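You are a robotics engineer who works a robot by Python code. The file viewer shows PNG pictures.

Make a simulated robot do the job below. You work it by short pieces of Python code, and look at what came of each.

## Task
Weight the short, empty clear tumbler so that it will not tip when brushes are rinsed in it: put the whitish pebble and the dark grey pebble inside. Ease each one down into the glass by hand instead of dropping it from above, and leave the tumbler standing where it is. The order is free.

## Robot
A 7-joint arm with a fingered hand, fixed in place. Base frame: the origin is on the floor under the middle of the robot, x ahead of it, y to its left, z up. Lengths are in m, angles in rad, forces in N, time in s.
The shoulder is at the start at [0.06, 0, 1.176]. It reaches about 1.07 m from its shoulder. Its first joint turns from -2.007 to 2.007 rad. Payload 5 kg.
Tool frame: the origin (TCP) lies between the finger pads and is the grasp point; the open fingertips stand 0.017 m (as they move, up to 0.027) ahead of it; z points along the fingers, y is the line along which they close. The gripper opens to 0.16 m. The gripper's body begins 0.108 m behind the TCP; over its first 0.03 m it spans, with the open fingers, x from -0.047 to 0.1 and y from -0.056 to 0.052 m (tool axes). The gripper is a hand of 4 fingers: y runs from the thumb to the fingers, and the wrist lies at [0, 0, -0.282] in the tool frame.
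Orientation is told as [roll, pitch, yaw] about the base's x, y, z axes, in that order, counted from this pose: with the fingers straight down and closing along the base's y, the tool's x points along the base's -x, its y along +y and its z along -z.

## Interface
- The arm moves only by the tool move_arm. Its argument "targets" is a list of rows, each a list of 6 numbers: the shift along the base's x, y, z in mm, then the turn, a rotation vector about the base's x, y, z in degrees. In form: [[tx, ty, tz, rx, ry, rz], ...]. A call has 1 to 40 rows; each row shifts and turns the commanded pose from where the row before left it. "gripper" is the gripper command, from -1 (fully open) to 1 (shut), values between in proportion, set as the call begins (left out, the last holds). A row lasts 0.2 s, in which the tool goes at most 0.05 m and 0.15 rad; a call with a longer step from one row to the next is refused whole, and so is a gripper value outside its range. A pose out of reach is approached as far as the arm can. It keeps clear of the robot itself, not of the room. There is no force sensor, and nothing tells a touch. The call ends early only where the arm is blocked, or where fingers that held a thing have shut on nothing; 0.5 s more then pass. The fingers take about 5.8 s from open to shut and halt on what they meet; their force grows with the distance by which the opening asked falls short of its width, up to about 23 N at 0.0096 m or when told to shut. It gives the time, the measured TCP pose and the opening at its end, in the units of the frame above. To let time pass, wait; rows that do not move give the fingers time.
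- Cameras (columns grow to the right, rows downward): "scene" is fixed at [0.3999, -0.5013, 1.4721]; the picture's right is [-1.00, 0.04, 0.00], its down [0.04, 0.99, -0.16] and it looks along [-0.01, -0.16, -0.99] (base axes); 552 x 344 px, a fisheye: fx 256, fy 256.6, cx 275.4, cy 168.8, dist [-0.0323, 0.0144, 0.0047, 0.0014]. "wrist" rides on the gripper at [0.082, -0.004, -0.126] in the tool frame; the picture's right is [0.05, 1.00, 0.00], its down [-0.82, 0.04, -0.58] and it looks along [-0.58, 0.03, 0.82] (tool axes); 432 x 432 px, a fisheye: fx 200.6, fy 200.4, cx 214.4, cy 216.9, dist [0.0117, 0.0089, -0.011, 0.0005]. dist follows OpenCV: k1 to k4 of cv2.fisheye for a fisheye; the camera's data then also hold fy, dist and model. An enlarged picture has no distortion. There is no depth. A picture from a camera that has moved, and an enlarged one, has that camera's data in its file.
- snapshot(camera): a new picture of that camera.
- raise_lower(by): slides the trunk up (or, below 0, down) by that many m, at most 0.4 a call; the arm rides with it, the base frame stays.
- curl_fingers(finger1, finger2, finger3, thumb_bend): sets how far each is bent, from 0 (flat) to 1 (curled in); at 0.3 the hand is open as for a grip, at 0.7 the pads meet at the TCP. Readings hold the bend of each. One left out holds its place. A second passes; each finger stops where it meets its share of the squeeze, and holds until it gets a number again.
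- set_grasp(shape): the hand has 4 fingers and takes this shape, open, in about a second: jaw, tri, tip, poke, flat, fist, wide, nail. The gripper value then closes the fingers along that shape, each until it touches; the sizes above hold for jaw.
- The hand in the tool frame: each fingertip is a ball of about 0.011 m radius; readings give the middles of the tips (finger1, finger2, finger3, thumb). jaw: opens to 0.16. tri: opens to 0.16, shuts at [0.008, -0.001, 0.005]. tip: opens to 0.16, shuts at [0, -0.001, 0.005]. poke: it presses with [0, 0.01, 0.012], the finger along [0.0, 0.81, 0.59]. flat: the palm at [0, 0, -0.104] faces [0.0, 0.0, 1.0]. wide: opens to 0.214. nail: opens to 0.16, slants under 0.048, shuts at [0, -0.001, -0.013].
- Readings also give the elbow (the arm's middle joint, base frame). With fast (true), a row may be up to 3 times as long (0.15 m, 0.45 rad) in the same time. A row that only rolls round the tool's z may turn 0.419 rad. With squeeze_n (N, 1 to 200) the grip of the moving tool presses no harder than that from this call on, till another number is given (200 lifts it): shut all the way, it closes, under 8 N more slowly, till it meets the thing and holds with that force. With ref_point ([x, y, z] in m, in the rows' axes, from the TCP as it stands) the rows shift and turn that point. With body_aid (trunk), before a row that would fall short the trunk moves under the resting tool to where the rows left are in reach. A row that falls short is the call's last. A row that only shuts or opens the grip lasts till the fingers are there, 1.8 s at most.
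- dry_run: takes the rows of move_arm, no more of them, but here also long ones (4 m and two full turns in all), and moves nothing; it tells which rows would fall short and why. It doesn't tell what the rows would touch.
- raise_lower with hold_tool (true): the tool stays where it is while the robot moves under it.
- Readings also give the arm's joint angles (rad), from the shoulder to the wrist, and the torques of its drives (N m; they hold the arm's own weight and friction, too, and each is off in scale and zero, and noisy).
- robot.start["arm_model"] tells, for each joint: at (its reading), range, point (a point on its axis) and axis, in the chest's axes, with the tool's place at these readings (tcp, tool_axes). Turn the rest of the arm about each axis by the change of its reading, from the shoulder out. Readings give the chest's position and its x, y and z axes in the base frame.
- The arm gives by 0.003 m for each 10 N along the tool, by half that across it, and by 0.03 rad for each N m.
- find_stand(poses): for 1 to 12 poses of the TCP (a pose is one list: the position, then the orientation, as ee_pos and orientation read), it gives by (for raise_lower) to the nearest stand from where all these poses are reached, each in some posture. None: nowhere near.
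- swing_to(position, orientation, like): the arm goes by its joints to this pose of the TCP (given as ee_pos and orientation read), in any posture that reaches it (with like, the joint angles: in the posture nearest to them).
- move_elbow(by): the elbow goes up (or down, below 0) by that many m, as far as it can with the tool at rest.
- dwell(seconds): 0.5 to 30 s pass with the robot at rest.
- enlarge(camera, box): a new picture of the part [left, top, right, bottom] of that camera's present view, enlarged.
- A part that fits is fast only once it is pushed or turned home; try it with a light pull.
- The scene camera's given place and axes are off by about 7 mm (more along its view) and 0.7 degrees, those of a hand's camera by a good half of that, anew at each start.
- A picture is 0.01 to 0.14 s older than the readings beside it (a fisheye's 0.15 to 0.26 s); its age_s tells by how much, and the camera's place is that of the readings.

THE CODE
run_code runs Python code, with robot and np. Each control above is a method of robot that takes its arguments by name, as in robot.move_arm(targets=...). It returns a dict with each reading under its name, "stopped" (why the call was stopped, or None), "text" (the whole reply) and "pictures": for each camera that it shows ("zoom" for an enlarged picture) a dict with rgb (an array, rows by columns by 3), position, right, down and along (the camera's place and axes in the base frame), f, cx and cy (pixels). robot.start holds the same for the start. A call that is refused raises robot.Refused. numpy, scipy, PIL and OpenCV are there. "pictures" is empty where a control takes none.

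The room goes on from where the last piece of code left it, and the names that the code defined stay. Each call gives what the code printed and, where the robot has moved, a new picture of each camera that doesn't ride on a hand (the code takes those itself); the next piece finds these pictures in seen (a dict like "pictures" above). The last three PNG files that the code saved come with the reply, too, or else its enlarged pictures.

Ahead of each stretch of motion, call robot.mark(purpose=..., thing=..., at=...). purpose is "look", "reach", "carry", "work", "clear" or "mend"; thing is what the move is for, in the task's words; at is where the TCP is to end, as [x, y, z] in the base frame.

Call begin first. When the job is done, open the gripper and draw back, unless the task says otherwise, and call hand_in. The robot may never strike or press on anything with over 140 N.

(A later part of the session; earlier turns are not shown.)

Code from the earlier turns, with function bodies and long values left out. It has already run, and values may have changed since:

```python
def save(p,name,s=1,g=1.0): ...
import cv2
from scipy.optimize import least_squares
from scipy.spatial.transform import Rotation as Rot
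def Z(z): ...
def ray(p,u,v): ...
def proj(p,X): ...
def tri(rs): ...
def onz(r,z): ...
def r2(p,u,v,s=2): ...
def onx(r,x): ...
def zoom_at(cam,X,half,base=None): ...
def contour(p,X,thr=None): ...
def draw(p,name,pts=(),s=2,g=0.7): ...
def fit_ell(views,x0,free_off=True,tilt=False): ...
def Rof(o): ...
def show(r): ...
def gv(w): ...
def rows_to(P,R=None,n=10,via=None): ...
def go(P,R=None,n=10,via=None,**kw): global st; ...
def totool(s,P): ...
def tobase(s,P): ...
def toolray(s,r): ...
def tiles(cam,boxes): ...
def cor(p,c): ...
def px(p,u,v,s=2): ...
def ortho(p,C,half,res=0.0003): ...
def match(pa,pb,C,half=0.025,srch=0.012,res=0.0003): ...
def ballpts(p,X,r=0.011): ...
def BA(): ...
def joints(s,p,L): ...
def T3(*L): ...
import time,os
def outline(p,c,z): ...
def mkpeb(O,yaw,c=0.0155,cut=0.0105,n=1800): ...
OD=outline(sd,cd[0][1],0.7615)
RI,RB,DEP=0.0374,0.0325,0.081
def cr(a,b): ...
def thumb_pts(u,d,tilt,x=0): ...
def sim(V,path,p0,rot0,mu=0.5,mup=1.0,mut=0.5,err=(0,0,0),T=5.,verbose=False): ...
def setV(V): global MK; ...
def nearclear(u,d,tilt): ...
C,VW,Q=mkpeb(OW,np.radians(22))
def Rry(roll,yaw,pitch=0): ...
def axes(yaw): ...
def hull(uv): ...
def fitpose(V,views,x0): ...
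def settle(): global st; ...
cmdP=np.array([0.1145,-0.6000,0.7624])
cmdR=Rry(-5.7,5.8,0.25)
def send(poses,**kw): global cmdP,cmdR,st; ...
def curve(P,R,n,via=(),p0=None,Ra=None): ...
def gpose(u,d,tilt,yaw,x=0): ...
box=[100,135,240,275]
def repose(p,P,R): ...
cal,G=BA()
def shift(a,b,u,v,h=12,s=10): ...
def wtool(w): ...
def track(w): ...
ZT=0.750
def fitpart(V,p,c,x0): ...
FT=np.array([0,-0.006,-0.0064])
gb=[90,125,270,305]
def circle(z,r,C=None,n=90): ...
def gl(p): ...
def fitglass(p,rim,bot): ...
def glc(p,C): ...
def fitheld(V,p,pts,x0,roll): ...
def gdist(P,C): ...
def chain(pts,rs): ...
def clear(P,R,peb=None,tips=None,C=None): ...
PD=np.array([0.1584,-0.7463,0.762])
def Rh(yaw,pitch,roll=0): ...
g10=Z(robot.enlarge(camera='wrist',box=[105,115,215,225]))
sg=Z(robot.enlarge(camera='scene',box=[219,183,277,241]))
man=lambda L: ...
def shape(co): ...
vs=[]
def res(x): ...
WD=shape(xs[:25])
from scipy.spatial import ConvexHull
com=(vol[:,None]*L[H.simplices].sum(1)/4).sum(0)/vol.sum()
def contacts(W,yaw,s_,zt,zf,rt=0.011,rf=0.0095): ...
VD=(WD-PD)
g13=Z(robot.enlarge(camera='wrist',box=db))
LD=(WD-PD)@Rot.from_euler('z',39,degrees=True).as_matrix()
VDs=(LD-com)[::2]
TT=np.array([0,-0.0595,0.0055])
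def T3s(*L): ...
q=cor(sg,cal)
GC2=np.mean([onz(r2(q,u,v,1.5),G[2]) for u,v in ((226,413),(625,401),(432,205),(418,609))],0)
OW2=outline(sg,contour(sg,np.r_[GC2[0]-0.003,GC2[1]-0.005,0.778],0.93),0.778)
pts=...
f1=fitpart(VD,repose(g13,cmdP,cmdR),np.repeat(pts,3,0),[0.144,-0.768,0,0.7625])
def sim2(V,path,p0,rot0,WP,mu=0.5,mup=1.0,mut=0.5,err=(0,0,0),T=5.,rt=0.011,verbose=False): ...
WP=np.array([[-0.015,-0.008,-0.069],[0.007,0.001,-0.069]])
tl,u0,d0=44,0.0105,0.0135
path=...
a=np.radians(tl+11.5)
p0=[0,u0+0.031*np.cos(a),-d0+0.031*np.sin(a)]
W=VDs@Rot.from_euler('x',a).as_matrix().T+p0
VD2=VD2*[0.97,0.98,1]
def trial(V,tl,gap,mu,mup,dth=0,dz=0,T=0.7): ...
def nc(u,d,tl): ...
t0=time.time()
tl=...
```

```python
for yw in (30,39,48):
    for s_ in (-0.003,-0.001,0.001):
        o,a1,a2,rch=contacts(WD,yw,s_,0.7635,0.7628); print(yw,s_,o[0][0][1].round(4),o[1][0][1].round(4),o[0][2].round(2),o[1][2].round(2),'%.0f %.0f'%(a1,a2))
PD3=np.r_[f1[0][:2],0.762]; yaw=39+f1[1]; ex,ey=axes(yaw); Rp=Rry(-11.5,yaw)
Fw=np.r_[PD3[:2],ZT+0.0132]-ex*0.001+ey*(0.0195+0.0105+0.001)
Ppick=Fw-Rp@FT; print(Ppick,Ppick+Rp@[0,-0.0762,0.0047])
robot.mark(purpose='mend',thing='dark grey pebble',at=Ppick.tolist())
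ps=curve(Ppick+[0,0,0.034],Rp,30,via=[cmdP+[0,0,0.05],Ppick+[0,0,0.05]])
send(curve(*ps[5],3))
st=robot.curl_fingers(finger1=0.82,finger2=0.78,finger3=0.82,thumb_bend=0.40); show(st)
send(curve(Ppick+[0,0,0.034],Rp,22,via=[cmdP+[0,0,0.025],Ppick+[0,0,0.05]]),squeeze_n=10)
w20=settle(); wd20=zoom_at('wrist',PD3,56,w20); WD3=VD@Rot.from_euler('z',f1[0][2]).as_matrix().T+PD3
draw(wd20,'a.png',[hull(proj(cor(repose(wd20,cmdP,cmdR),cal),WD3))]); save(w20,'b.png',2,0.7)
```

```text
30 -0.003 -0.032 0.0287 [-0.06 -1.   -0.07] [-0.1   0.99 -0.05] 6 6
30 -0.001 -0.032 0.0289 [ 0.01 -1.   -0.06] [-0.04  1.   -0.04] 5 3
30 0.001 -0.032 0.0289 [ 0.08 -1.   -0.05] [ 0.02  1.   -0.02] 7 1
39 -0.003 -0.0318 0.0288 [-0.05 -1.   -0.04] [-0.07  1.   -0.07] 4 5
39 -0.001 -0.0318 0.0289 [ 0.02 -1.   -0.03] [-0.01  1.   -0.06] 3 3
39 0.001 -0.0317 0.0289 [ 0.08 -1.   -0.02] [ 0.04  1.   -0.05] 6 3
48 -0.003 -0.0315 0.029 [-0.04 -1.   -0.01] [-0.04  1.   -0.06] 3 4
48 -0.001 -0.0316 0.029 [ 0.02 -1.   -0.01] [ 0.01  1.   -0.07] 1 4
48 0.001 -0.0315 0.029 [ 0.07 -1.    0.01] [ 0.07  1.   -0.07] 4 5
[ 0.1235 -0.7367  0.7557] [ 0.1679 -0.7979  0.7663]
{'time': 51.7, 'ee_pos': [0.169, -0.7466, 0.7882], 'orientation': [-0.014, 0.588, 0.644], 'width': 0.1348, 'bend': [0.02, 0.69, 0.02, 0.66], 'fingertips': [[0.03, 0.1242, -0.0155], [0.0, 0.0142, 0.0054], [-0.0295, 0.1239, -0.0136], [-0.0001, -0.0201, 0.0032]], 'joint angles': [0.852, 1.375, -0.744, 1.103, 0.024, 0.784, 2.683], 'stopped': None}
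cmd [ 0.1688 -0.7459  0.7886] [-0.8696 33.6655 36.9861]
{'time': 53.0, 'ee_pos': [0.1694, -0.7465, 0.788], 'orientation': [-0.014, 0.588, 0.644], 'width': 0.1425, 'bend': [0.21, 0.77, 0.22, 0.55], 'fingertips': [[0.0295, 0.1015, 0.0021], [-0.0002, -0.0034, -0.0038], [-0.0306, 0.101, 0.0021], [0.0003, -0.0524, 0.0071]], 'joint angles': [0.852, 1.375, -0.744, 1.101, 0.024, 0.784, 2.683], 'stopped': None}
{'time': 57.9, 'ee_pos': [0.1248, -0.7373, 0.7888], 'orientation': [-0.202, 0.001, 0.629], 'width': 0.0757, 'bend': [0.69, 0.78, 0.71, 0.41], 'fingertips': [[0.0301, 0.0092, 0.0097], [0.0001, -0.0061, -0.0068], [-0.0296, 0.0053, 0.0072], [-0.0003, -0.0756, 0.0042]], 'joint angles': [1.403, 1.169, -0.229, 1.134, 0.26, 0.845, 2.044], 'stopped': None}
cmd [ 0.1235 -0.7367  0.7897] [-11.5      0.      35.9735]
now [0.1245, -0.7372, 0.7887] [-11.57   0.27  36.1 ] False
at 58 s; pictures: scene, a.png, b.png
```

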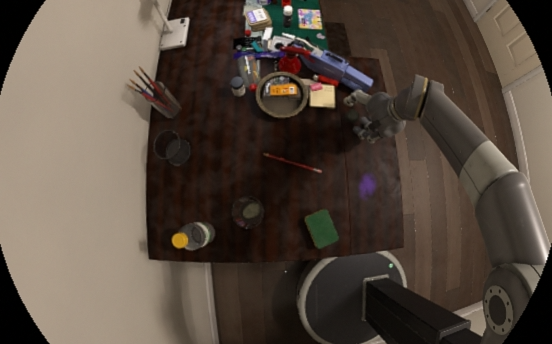

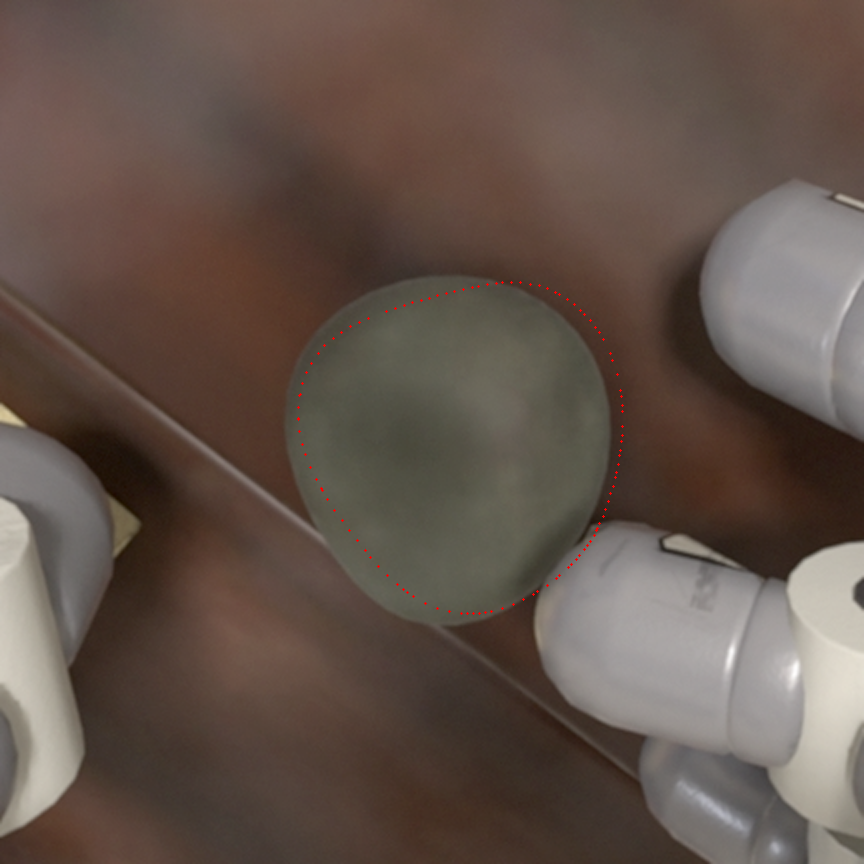

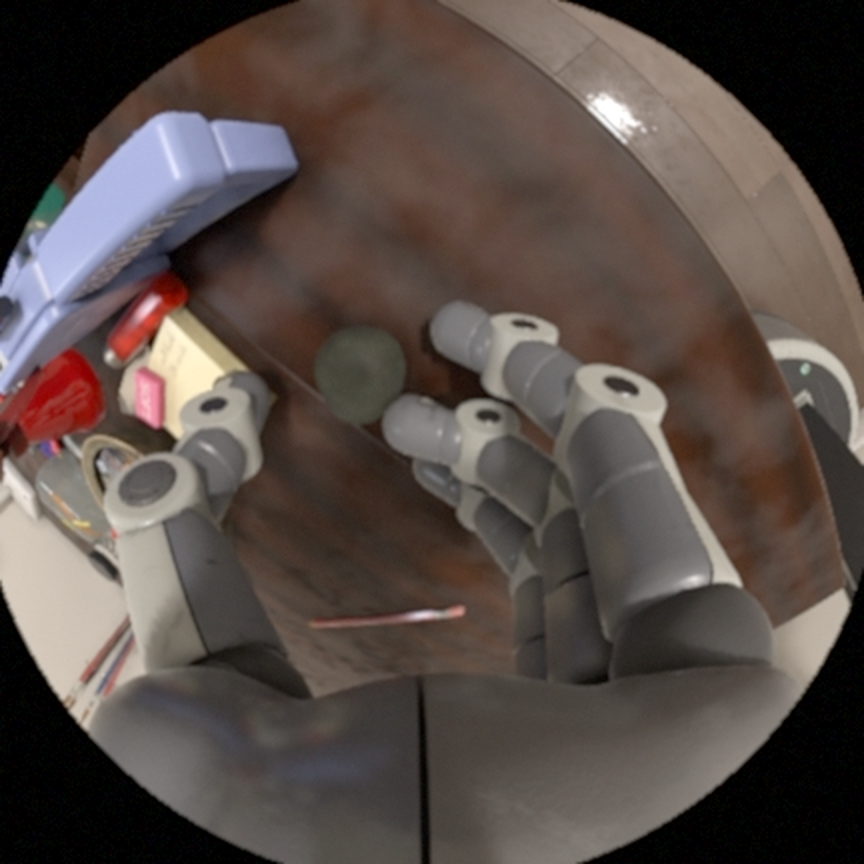

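```python
c20=man([(445,275),(400,280),(355,299),(315,334),(292,378),(285,420),(290,465),(310,515),(340,566),(375,602),(410,621),(450,626),(490,618),(525,600),(590,528),(607,480),(611,430),(604,380),(583,333),(545,299),(500,281)])
v20=cor(repose(wd20,cmdP,cmdR),cal)
Ppick=Ppick-ey*0.0016+ex*0.0003+[0,0,0.0005]
send(curve(Ppick,Rp,10))
w21=settle(); g15=Z(robot.enlarge(camera='wrist',box=box)); draw(g15,'a.png',[hull(proj(cor(repose(g15,cmdP,cmdR),cal),WD3-ey*0.0016))])
```

```text
{'time': 60.4, 'ee_pos': [0.1245, -0.7381, 0.759], 'orientation': [-0.205, 0.009, 0.624], 'width': 0.0643, 'bend': [0.76, 0.78, 0.76, 0.41], 'fingertips': [[0.0301, -0.0033, 0.0001], [0.0001, -0.0061, -0.0068], [-0.0298, -0.0032, -0.0006], [-0.0003, -0.0756, 0.0042]], 'joint angles': [1.414, 1.23, -0.208, 1.096, 0.255, 0.803, 2.07], 'stopped': None}
cmd [ 0.1247 -0.7378  0.7562] [-11.5      0.      35.9735]
now [0.1228, -0.7387, 0.7596] [-11.69   0.67  35.92] False
at 60 s; pictures: scene, a.png
```

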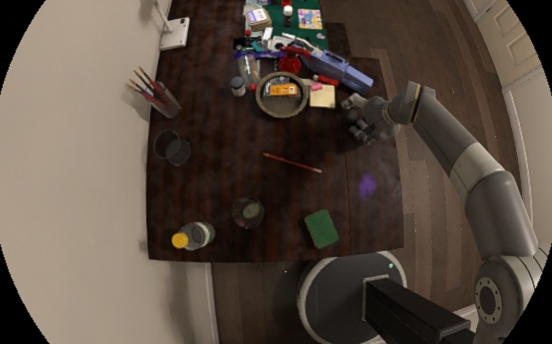

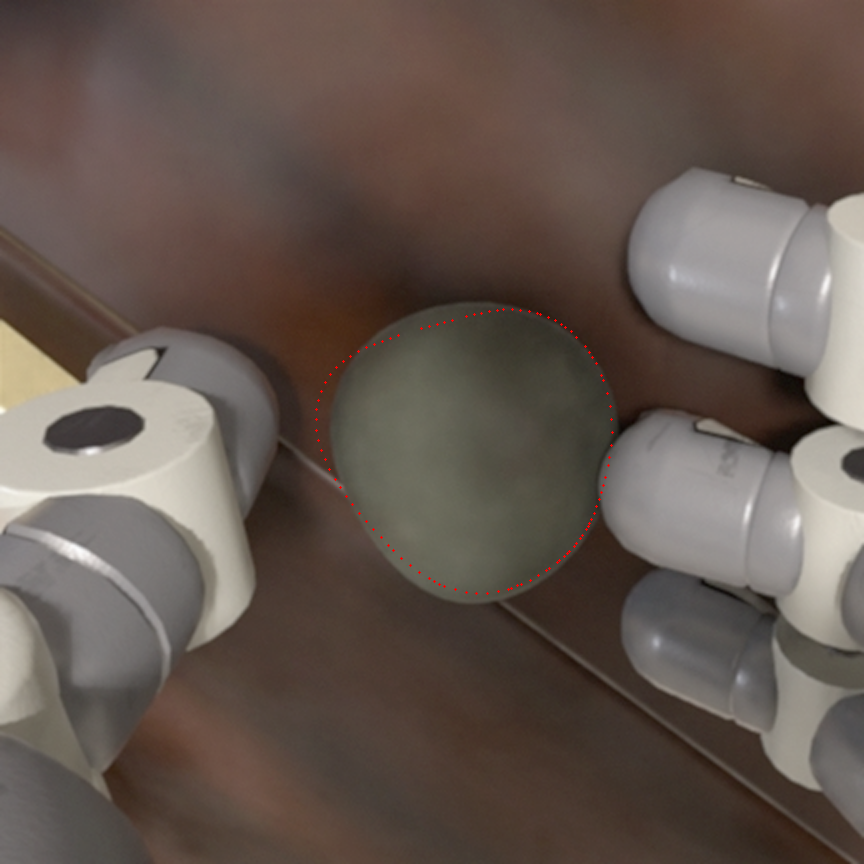

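```python
ps=curve(Ppick+[0,0,0.008],Rp,2); ps+=curve(Ppick+[0,0,0.006],Rp,4,p0=ps[-1][0]); ps+=curve(Ppick-ey*0.0003,Rp,4,p0=ps[-1][0])
send(ps)
w21=settle(); g15=Z(robot.enlarge(camera='wrist',box=box)); draw(g15,'a.png',[hull(proj(cor(repose(g15,cmdP,cmdR),cal),WD3-ey*0.0016))])
```

```text
{'time': 62.5, 'ee_pos': [0.1245, -0.7381, 0.7601], 'orientation': [-0.197, 0.002, 0.627], 'width': 0.0642, 'bend': [0.75, 0.78, 0.76, 0.41], 'fingertips': [[0.0301, -0.0033, 0.0001], [0.0001, -0.0061, -0.0068], [-0.0298, -0.0032, -0.0006], [-0.0003, -0.0756, 0.0042]], 'joint angles': [1.412, 1.23, -0.211, 1.091, 0.255, 0.819, 2.065], 'stopped': None}
cmd [ 0.1248 -0.738   0.7562] [-11.5      0.      35.9735]
now [0.1245, -0.7371, 0.761] [-11.43   0.32  36.04] False
at 63 s; pictures: scene, a.png
```

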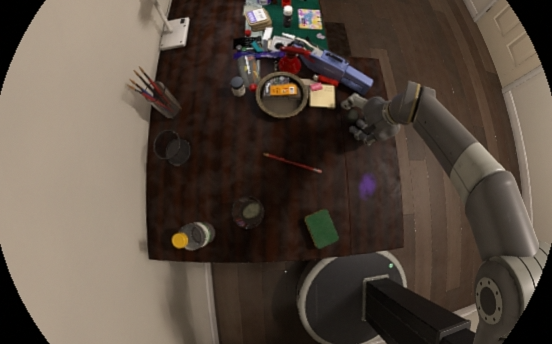

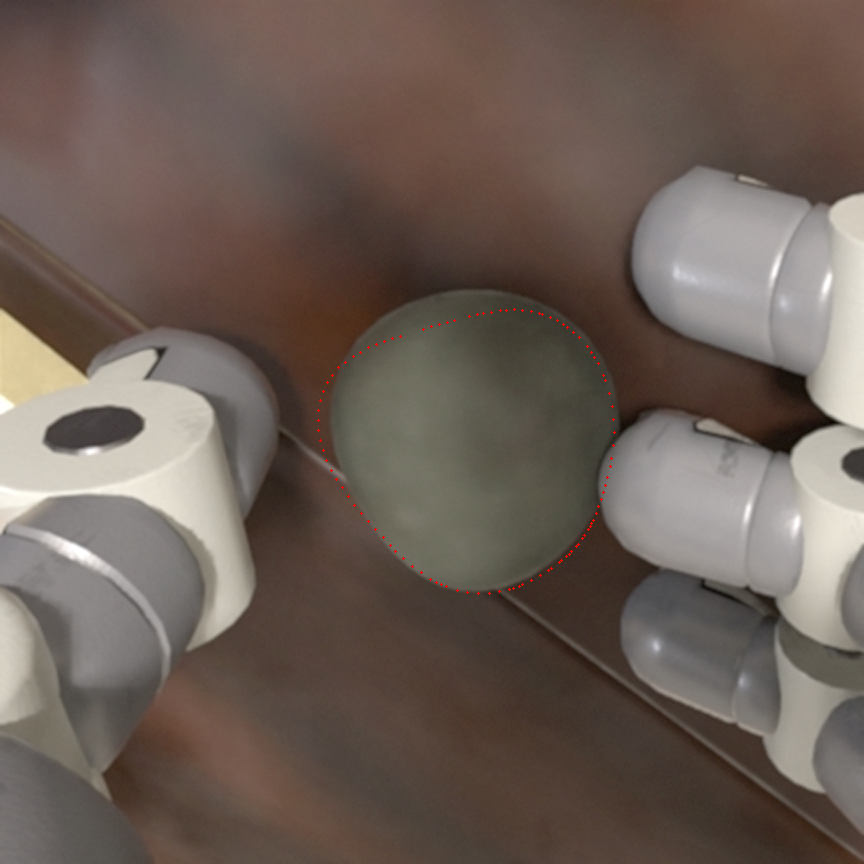

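```python
Ppick=cmdP.copy()
send(curve(Ppick+[0,0,0.009],Rp,2))
st=robot.curl_fingers(finger1=0.83,finger3=0.83); show(st)
if min(st['bend'][0],st['bend'][2])>0.79:
    send(curve(Ppick+[0,0,-0.0003],Rp,3))
w21=settle(); g15=Z(robot.enlarge(camera='wrist',box=box)); draw(g15,'a.png',[hull(proj(cor(repose(g15,cmdP,cmdR),cal),WD3-ey*0.0016))])
```

```text
{'time': 63.3, 'ee_pos': [0.1259, -0.738, 0.7649], 'orientation': [-0.195, -0.003, 0.628], 'width': 0.0667, 'bend': [0.74, 0.78, 0.76, 0.41], 'fingertips': [[0.0303, -0.0011, 0.0026], [0.0001, -0.0061, -0.0068], [-0.0298, -0.0032, -0.0006], [-0.0003, -0.0756, 0.0042]], 'joint angles': [1.41, 1.223, -0.215, 1.091, 0.251, 0.834, 2.061], 'stopped': None}
cmd [ 0.1248 -0.738   0.7652] [-11.5      0.      35.9735]
{'time': 64.5, 'ee_pos': [0.1259, -0.738, 0.7649], 'orientation': [-0.195, -0.003, 0.628], 'width': 0.0621, 'bend': [0.77, 0.78, 0.79, 0.41], 'fingertips': [[0.0298, -0.0065, -0.0032], [0.0001, -0.0061, -0.0068], [-0.0302, -0.0089, -0.0079], [-0.0003, -0.0756, 0.0042]], 'joint angles': [1.412, 1.223, -0.215, 1.089, 0.25, 0.836, 2.061], 'stopped': None}
now [0.1247, -0.7381, 0.764] [-11.28  -0.06  36.06] False
at 64 s; pictures: scene, a.png
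```

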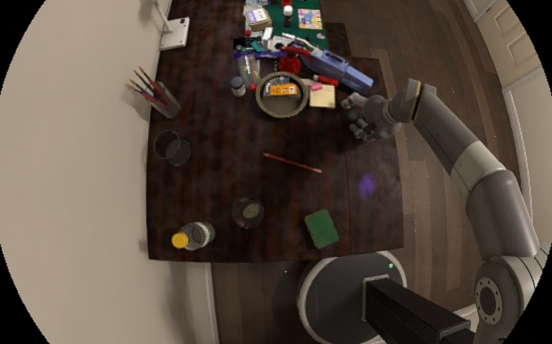

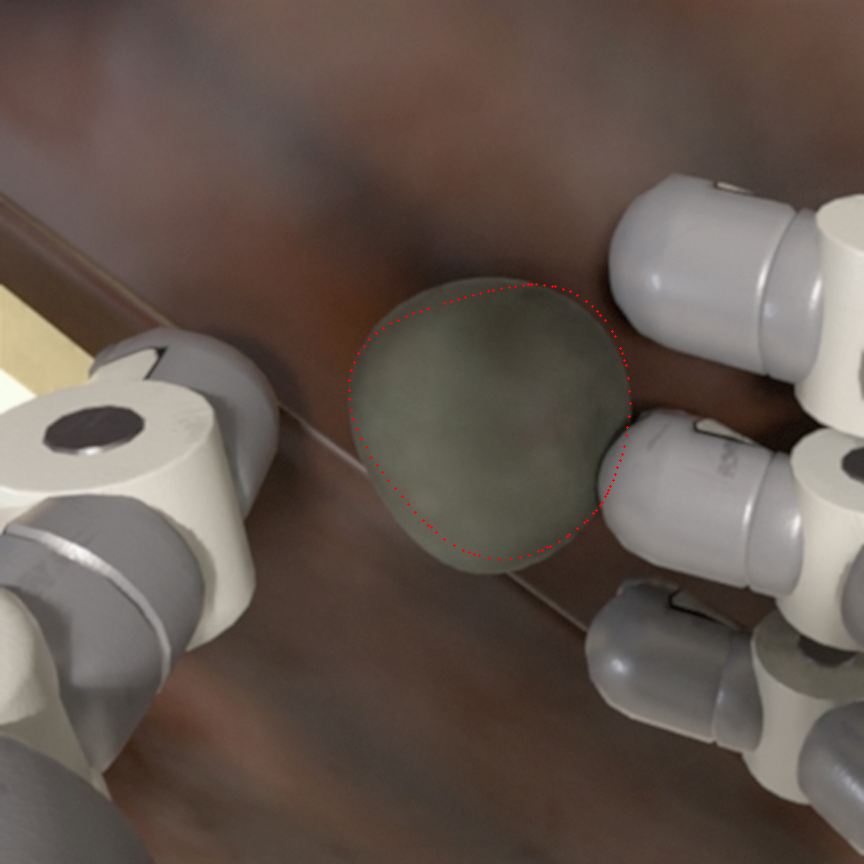

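```python
send(curve(Ppick+[0,0,-0.0003],Rp,7))
w21=settle(); g15=Z(robot.enlarge(camera='wrist',box=box)); draw(g15,'a.png',[hull(proj(cor(repose(g15,cmdP,cmdR),cal),WD3-ey*0.0016))])
```

```text
{'time': 66.4, 'ee_pos': [0.1244, -0.7384, 0.7567], 'orientation': [-0.195, -0.003, 0.628], 'width': 0.0577, 'bend': [0.82, 0.78, 0.83, 0.41], 'fingertips': [[0.0304, -0.0126, -0.0157], [0.0001, -0.0061, -0.0068], [-0.0298, -0.0137, -0.016], [-0.0003, -0.0756, 0.0042]], 'joint angles': [1.412, 1.239, -0.213, 1.08, 0.257, 0.827, 2.061], 'stopped': None}
cmd [ 0.1248 -0.738   0.7559] [-11.5      0.      35.9735]
now [0.1255, -0.7388, 0.7563] [-11.17  -0.07  36.03] False
at 66 s; pictures: scene, a.png
```

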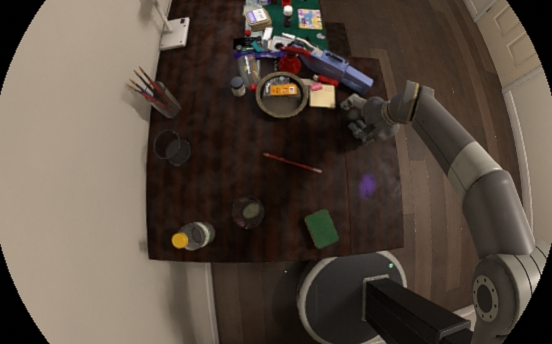

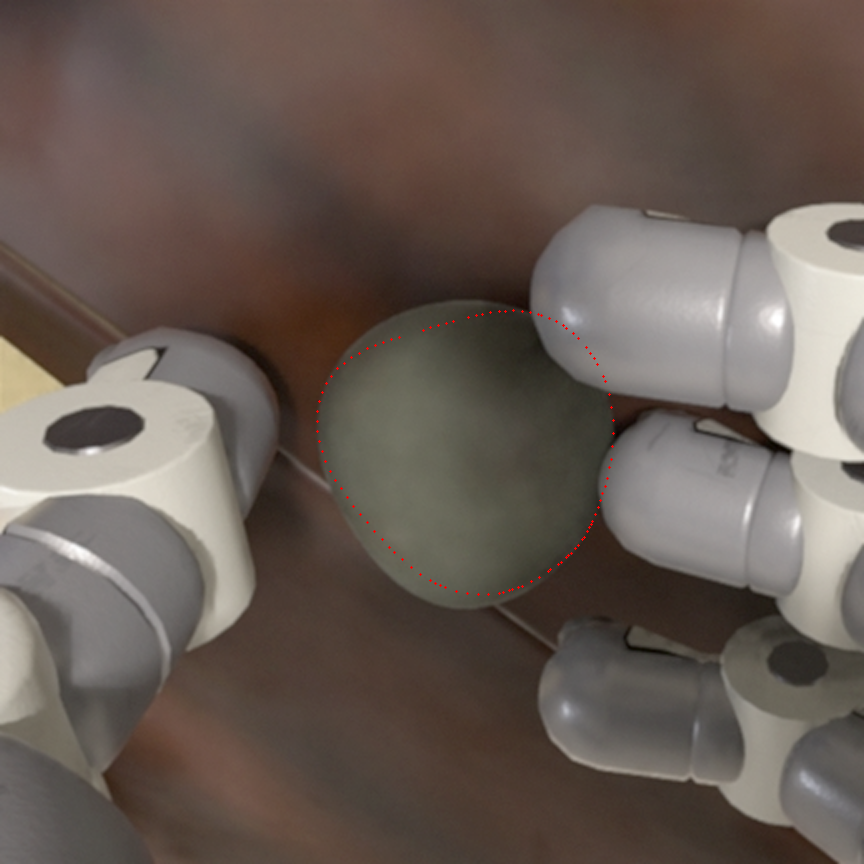

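```python
st=robot.curl_fingers(finger2=0.81,thumb_bend=0.52); show(st)
g16=Z(robot.enlarge(camera='wrist',box=box))
st=robot.dwell(seconds=0.6); show(st)
g17=Z(robot.enlarge(camera='wrist',box=box)); save({'rgb':np.hstack([g16['rgb'],g17['rgb']])},'a.png',2,0.7)
```

```text
{'time': 67.5, 'ee_pos': [0.1262, -0.7388, 0.7581], 'orientation': [-0.197, -0.003, 0.629], 'width': 0.0459, 'bend': [0.83, 0.78, 0.83, 0.48], 'fingertips': [[0.0298, -0.0144, -0.0166], [0.0003, -0.0054, -0.0088], [-0.0298, -0.0137, -0.016], [0.0001, -0.0621, 0.0059]], 'joint angles': [1.412, 1.239, -0.213, 1.082, 0.257, 0.826, 2.061], 'stopped': None}
{'time': 68.1, 'ee_pos': [0.1261, -0.7387, 0.7581], 'orientation': [-0.197, -0.003, 0.629], 'width': 0.0457, 'bend': [0.83, 0.78, 0.83, 0.48], 'fingertips': [[0.0298, -0.0144, -0.0166], [-0.0003, -0.0043, -0.0093], [-0.0298, -0.0137, -0.016], [0.0002, -0.0608, 0.0059]], 'joint angles': [1.412, 1.237, -0.211, 1.082, 0.257, 0.826, 2.059], 'stopped': None}
at 68 s; pictures: scene, a.png
```

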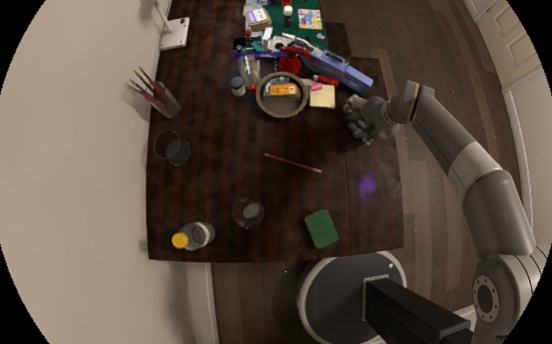

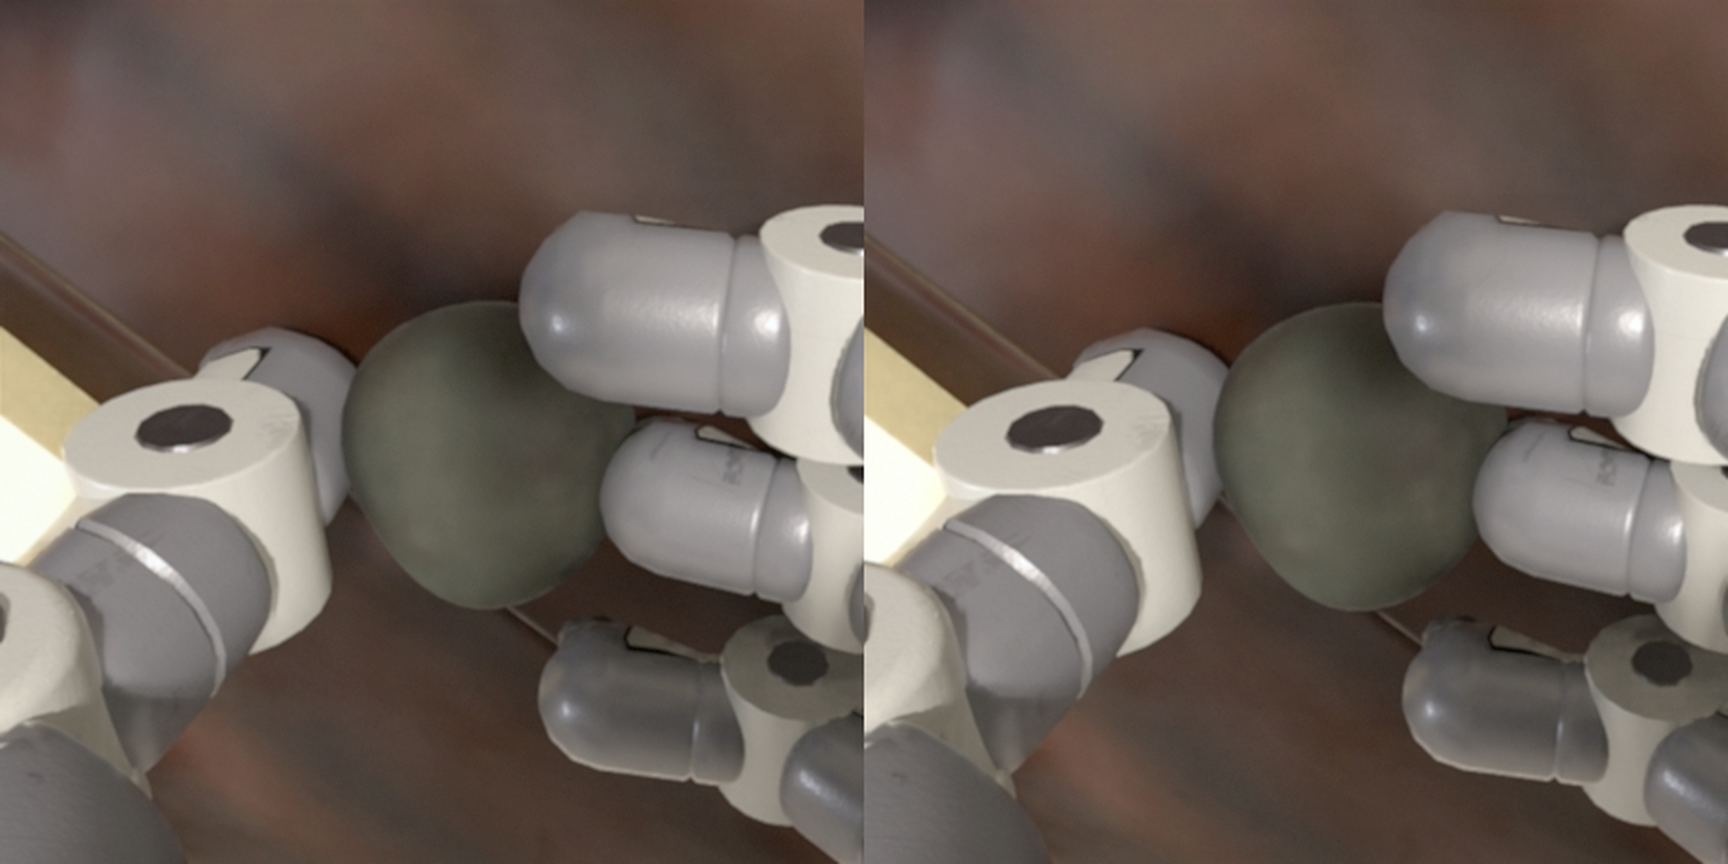

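```python
GC=np.array([0.4605,-0.4960,0.8435]); TT=np.array([0,-0.0605,0.0058])
for yw in (36,20,6):
    ps=[gpose(0.0,-0.025,39,yw),gpose(0.005,0.017,39,yw),gpose(0.005,0.038,16,yw),gpose(-0.016,0.04,-5,yw),gpose(-0.016,-0.04,-5,yw)]
    rows=[];p,R=cmdP,cmdR
    for P,Rn in ps: rows.append([float(a) for a in list((P-p)*1000)+list(Rot.from_matrix(Rn@R.T).as_rotvec(degrees=True))]); p,R=P,Rn
    print(yw,robot.dry_run(targets=rows)['text'])
robot.mark(purpose='carry',thing='dark grey pebble',at=gpose(0.005,0.017,39,25)[0].tolist())
send(curve(cmdP+[0.003,0.003,0.025],Rry(-9,35.5),4))
w22=settle(); g18=Z(robot.enlarge(camera='wrist',box=box)); save({'rgb':np.hstack([g17['rgb'],g18['rgb']])},'a.png',2,0.7)
```

```text
36 every row is in reach
fingertips at the last pose, as now bent (base frame): [[0.418, -0.488, 0.901], [0.437, -0.463, 0.893], [0.466, -0.453, 0.901], [0.471, -0.51, 0.883]]
20 every row is in reach
fingertips at the last pose, as now bent (base frame): [[0.422, -0.476, 0.901], [0.447, -0.457, 0.893], [0.478, -0.456, 0.901], [0.466, -0.512, 0.883]]
6 every row is in reach
fingertips at the last pose, as now bent (base frame): [[0.428, -0.467, 0.901], [0.457, -0.455, 0.893], [0.487, -0.461, 0.901], [0.463, -0.513, 0.883]]
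{'time': 69.2, 'ee_pos': [0.1296, -0.7374, 0.7807], 'orientation': [-0.155, -0.005, 0.618], 'width': 0.0446, 'bend': [0.83, 0.78, 0.83, 0.48], 'fingertips': [[0.0298, -0.0144, -0.0166], [0.0001, -0.0031, -0.0082], [-0.0298, -0.0137, -0.016], [0.0005, -0.0603, 0.0055]], 'joint angles': [1.379, 1.213, -0.255, 1.066, 0.216, 0.916, 2.087], 'stopped': None}
cmd [ 0.1278 -0.735   0.7809] [-9.   0.  35.5]
now [0.1282, -0.7357, 0.7806] [-8.98 -0.11 35.41] False
at 69 s; pictures: scene, a.png
```

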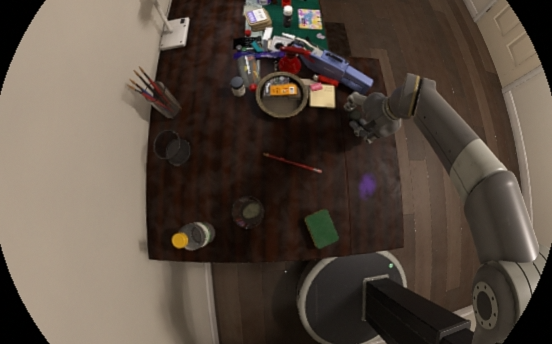

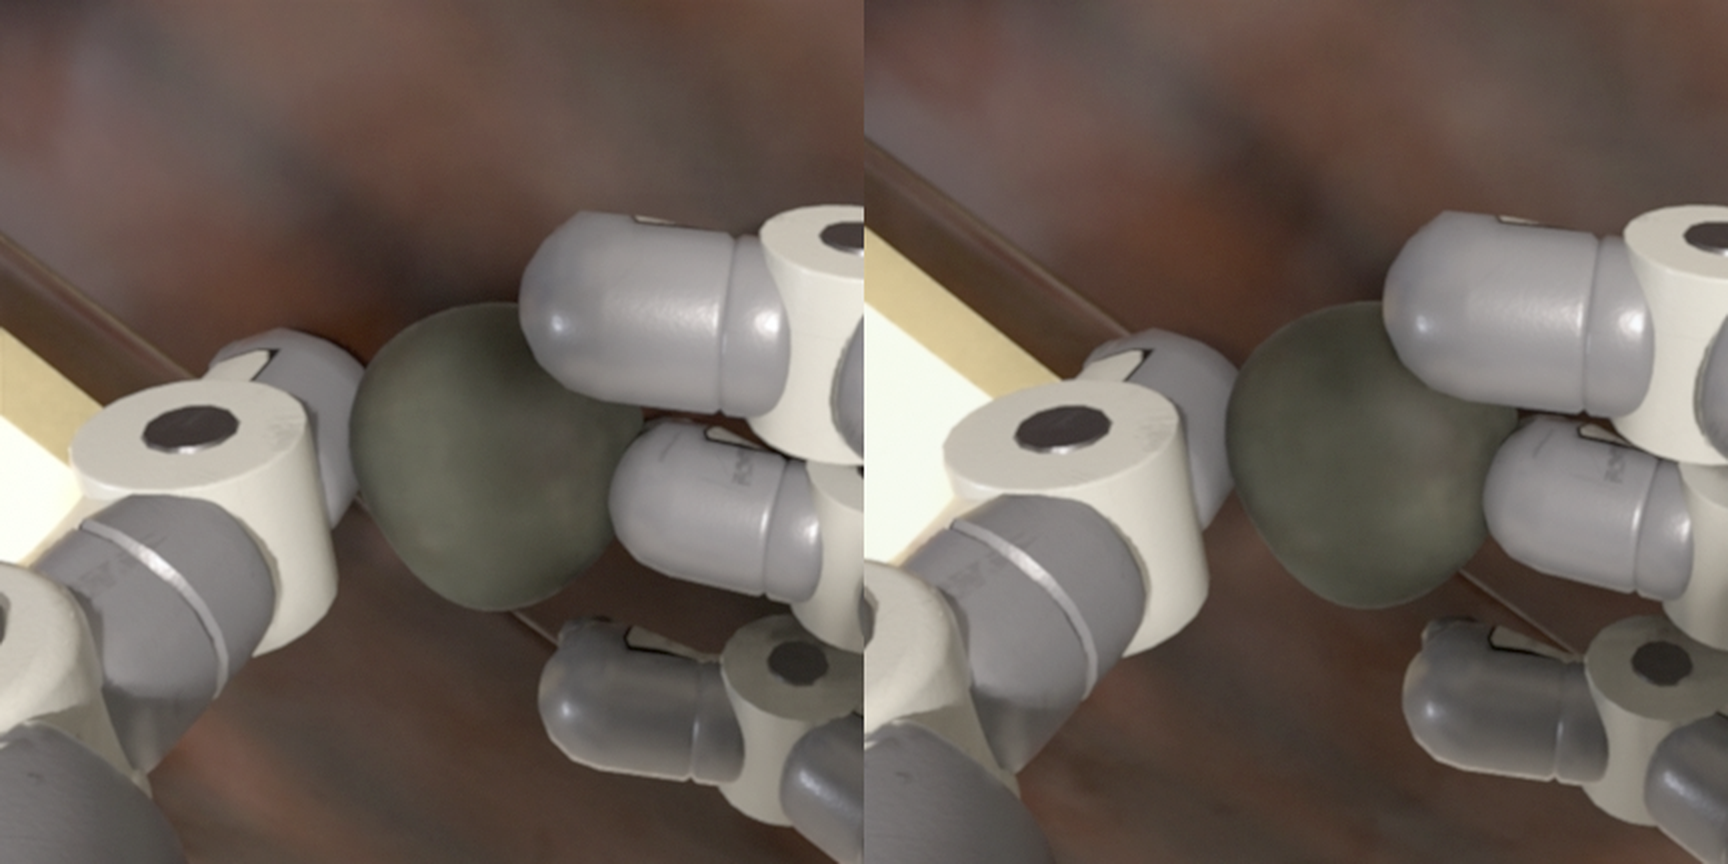

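```python
YG=18
P,R=gpose(-0.002,-0.024,38,YG)
ps=curve(P,R,18,via=[cmdP+[0.03,0.03,0.125],P+[-0.055,-0.04,0.05]])
print(min(clear(*p)['thumb'] for p in ps))
send(ps)
w23=settle(); g19=Z(robot.enlarge(camera='wrist',box=gb)); draw(g19,'a.png',glc(g19,GC)); save(w23,'b.png',2,0.7)
```

```text
29.7
{'time': 73.3, 'ee_pos': [0.4484, -0.4554, 0.9094], 'orientation': [0.667, -0.003, 0.312], 'width': 0.0444, 'bend': [0.83, 0.78, 0.83, 0.48], 'fingertips': [[0.0298, -0.0144, -0.0166], [0.0001, -0.0031, -0.0082], [-0.0298, -0.0137, -0.016], [0.0005, -0.0603, 0.0055]], 'joint angles': [0.84, 1.318, -0.354, 0.658, -0.396, 2.368, 2.438], 'stopped': None}
cmd [ 0.4475 -0.456   0.9093] [38.  0. 18.]
now [0.4485, -0.4562, 0.9074] [38.29 -0.   17.99] False
at 73 s; pictures: scene, a.png, b.png
```

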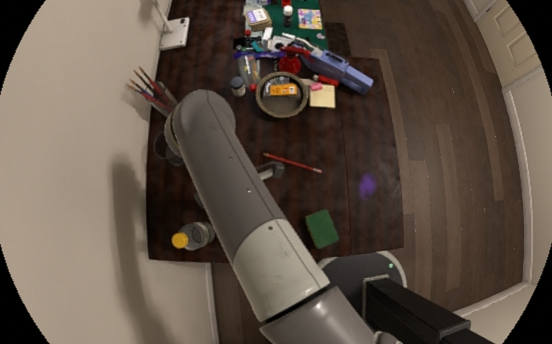

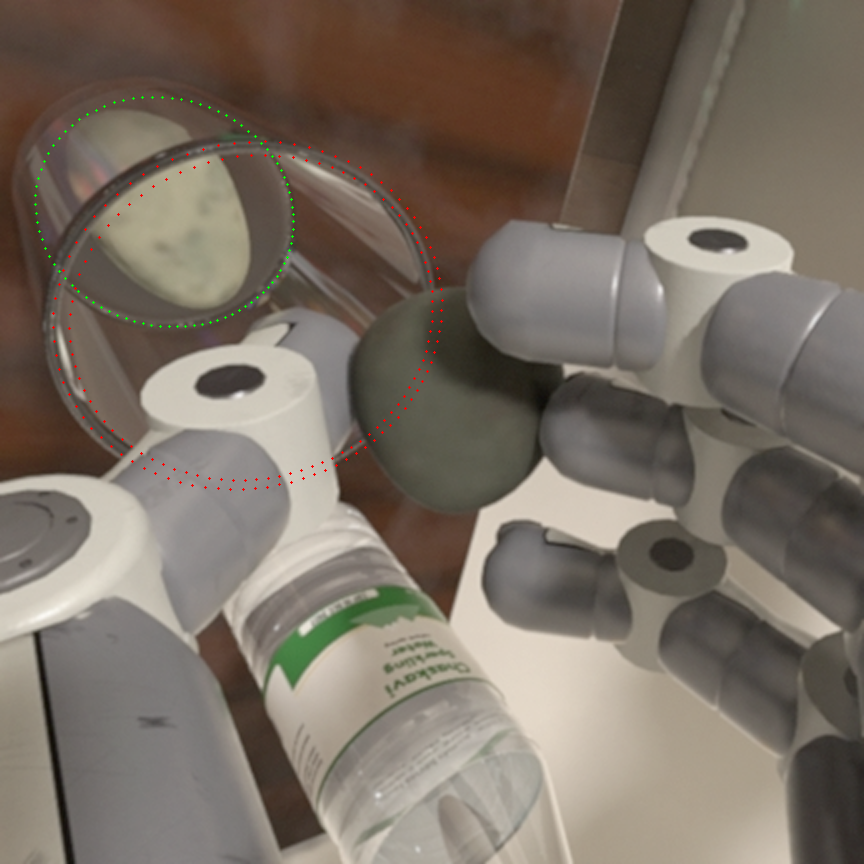

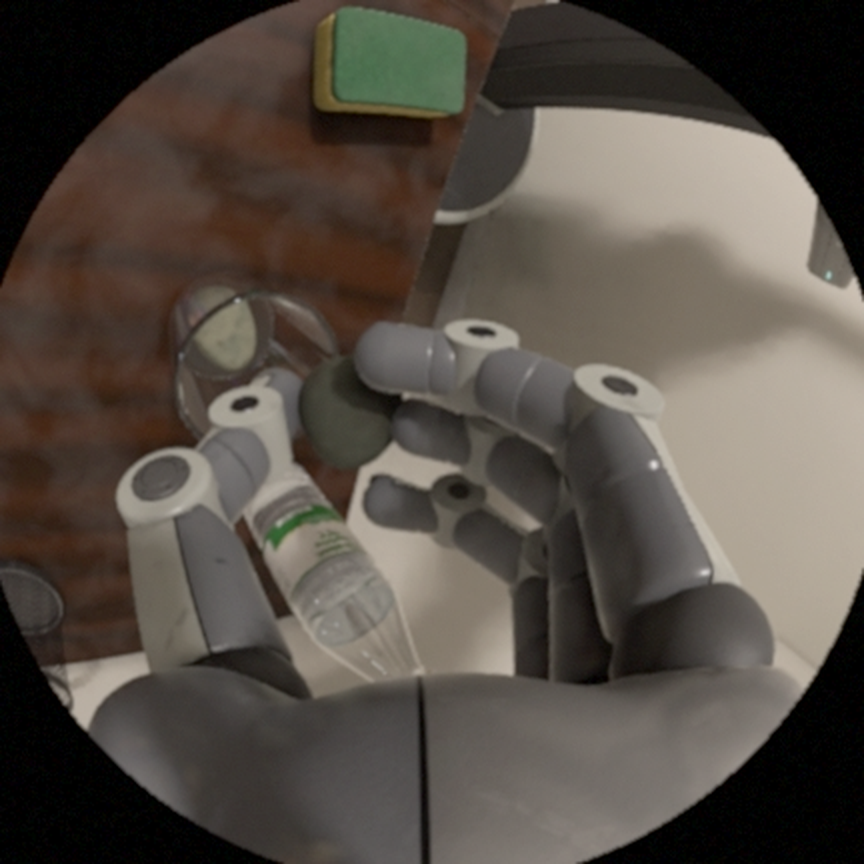

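```python
Gm,e=fitglass(g19,[(44,330),(53,270),(85,212),(140,165),(200,141),(260,137),(320,149),(380,183),(420,235),(435,285),(58,395),(85,430),(120,457),(345,460),(365,448)],[(293,215),(280,270),(245,308),(185,327),(120,315),(80,292),(275,165)]); print(Gm,Gm-GC,e)
Rb=Rot.from_euler('z',-f1[0][2]).as_matrix(); exx,eyy=axes(36)
def back(q):
    q=dict(q); q['position']=Rb@(q['position']-(PD3-eyy*0.0016))+PD
    for k in ('right','down','along'): q[k]=Rb@q[k]
    return q
c20f=np.vstack([c20,man([(560,572)])])
vs=vs[:4]
for q,c in [(back(v20),c20f)]:
    D=np.array([ray(q,u,v)[1] for u,v in c]); m=D.mean(0); m/=np.linalg.norm(m); a_=np.cross(m,[0,1,0]); a_/=np.linalg.norm(a_); b_=np.cross(m,a_)
    t=np.linspace(0,2*np.pi,48,endpoint=False); U=np.outer(np.cos(t),a_)+np.outer(np.sin(t),b_); vs.append((q['position'],m,U,((D@U.T)/(D@m)[:,None]).max(0)))
s=least_squares(res,np.ones(40),diff_step=1e-4); xs=s.x-1; WDn=shape(xs[:25]); print(np.sqrt(np.mean(s.fun**2)),xs[25:].reshape(5,3)*10)
L=(WDn-PD)@Rot.from_euler('z',39,degrees=True).as_matrix(); H=ConvexHull(L); vol=np.abs(np.linalg.det(L[H.simplices]))/6; com2=(vol[:,None]*L[H.simplices].sum(1)/4).sum(0)/vol.sum(); VDn=L-com2; print(VDn.min(0),VDn.max(0),com2)
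xh,Wh,e=fitheld(VDn,g19,[(348,385),(353,350),(372,318),(405,296),(440,287),(465,287),(355,420),(380,463),(410,497),(455,513),(495,504),(525,480),(541,456),(562,372)],np.array([0.0,-0.031,-0.002,0]),-13); print(xh,e)
tk=track(w23); print(tk)
TT=np.array([0,-0.060,0.0056]); THM=chain([TT,[0,*(tk['tdip']-[0,0.001])],[0,*tk['tpip']]],[0.012,0.013,0.015])
GC=Gm.copy()
for a in ((0.002,0.016,38),(0.003,0.016,38),(0.004,0.017,38),(0.005,0.017,38),(0.006,0.017,38)):
    print(a,clear(*gpose(*a,YG),Wh,st['fingertips']))
draw(g19,'a.png',glc(g19,GC)+[hull(proj(wtool(g19),Wh))])
```

```text
[ 0.4599 -0.4977  0.845 ] [-0.0006 -0.0017  0.0015] [-0.1445 -0.0507  0.2133  0.4627  0.5659  0.2349 -0.0083 -0.1901 -0.5738
 -0.7407  0.2516 -0.144  -0.5536  0.2914  0.6808  0.4766  0.5019  0.5901
  0.2555 -0.3864 -0.5025 -0.0189  0.2254]
1.2048489250667533 [[ 1.2489  1.3631  1.1049]
 [ 2.3701 -0.7955 -3.0745]
 [ 0.8724 -0.7535 -1.3181]
 [-1.5727  1.0486  0.2533]
 [ 0.0765  0.4475  2.6203]]
[-0.0212 -0.0212 -0.0124] [0.026  0.0198 0.0156] [-0.0014  0.0002  0.0004]
[ 0.0008 -0.0305 -0.0009 -0.0042] [ 0.9115  0.2121 -0.6067 -0.0195  0.2387  0.584   1.2124  1.5671 -0.8303
 -1.0477 -0.8034  1.3121  2.185   0.1642  1.5232]
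{'tpip': array([-0.074 , -0.0581]), 'tdip': array([-0.0645, -0.0157]), 'fdip': array([ 0.0172, -0.0191]), 'fpip': array([ 0.0429, -0.0518])}
(0.002, 0.016, 38) {'thumb': -0.4, 'peb': 1.0, 'c': -7.1, 'f1': 18.6, 'f2': 18.9, 'f3': 18.5}
(0.003, 0.016, 38) {'thumb': 0.2, 'peb': 0.3, 'c': -7.1, 'f1': 18.6, 'f2': 18.9, 'f3': 18.5}
(0.004, 0.017, 38) {'thumb': 0.1, 'peb': -0.8, 'c': -6.1, 'f1': 17.6, 'f2': 18.0, 'f3': 17.6}
(0.005, 0.017, 38) {'thumb': 0.6, 'peb': -1.1, 'c': -6.1, 'f1': 17.6, 'f2': 18.0, 'f3': 17.6}
(0.006, 0.017, 38) {'thumb': 1.2, 'peb': -1.2, 'c': -6.1, 'f1': 17.7, 'f2': 18.1, 'f3': 17.7}
at 73 s; pictures: a.png
```

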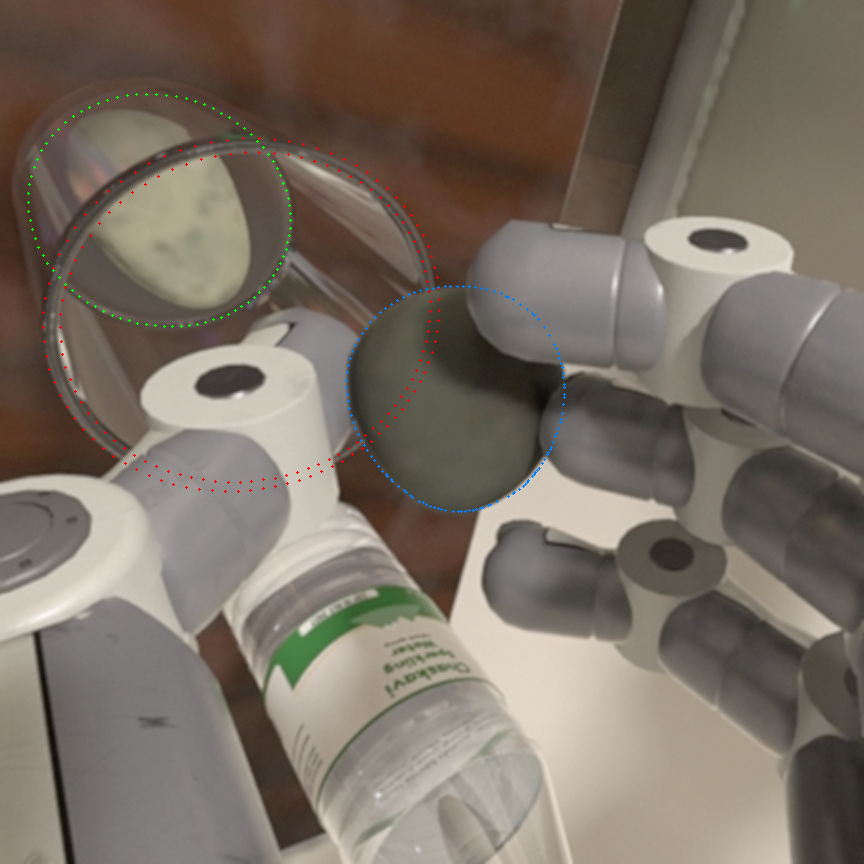

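```python
GC=Gm+[0.0004,0.0001,-0.0008]
P,R=gpose(0.0033,0.0153,38,YG)
robot.mark(purpose='carry',thing='dark grey pebble',at=P.tolist())
send(curve(P,R,8))
w24=settle(); gb2=[80,135,260,315]; g20=Z(robot.enlarge(camera='wrist',box=gb2)); draw(g20,'a.png',glc(g20,GC)+[hull(proj(wtool(g20),Wh))]); draw(g20,'b.png')
```

```text
{'time': 75.1, 'ee_pos': [0.4467, -0.4559, 0.8691], 'orientation': [0.667, -0.003, 0.312], 'width': 0.0444, 'bend': [0.83, 0.78, 0.83, 0.48], 'fingertips': [[0.0298, -0.0144, -0.0166], [0.0001, -0.0031, -0.0082], [-0.0298, -0.0137, -0.016], [0.0005, -0.0603, 0.0055]], 'joint angles': [0.841, 1.375, -0.358, 0.646, -0.33, 2.29, 2.482], 'stopped': None}
cmd [ 0.4457 -0.4527  0.8703] [38.  0. 18.]
now [0.4473, -0.4546, 0.869] [38.12 -0.05 18.01] False
at 75 s; pictures: scene, a.png, b.png
```

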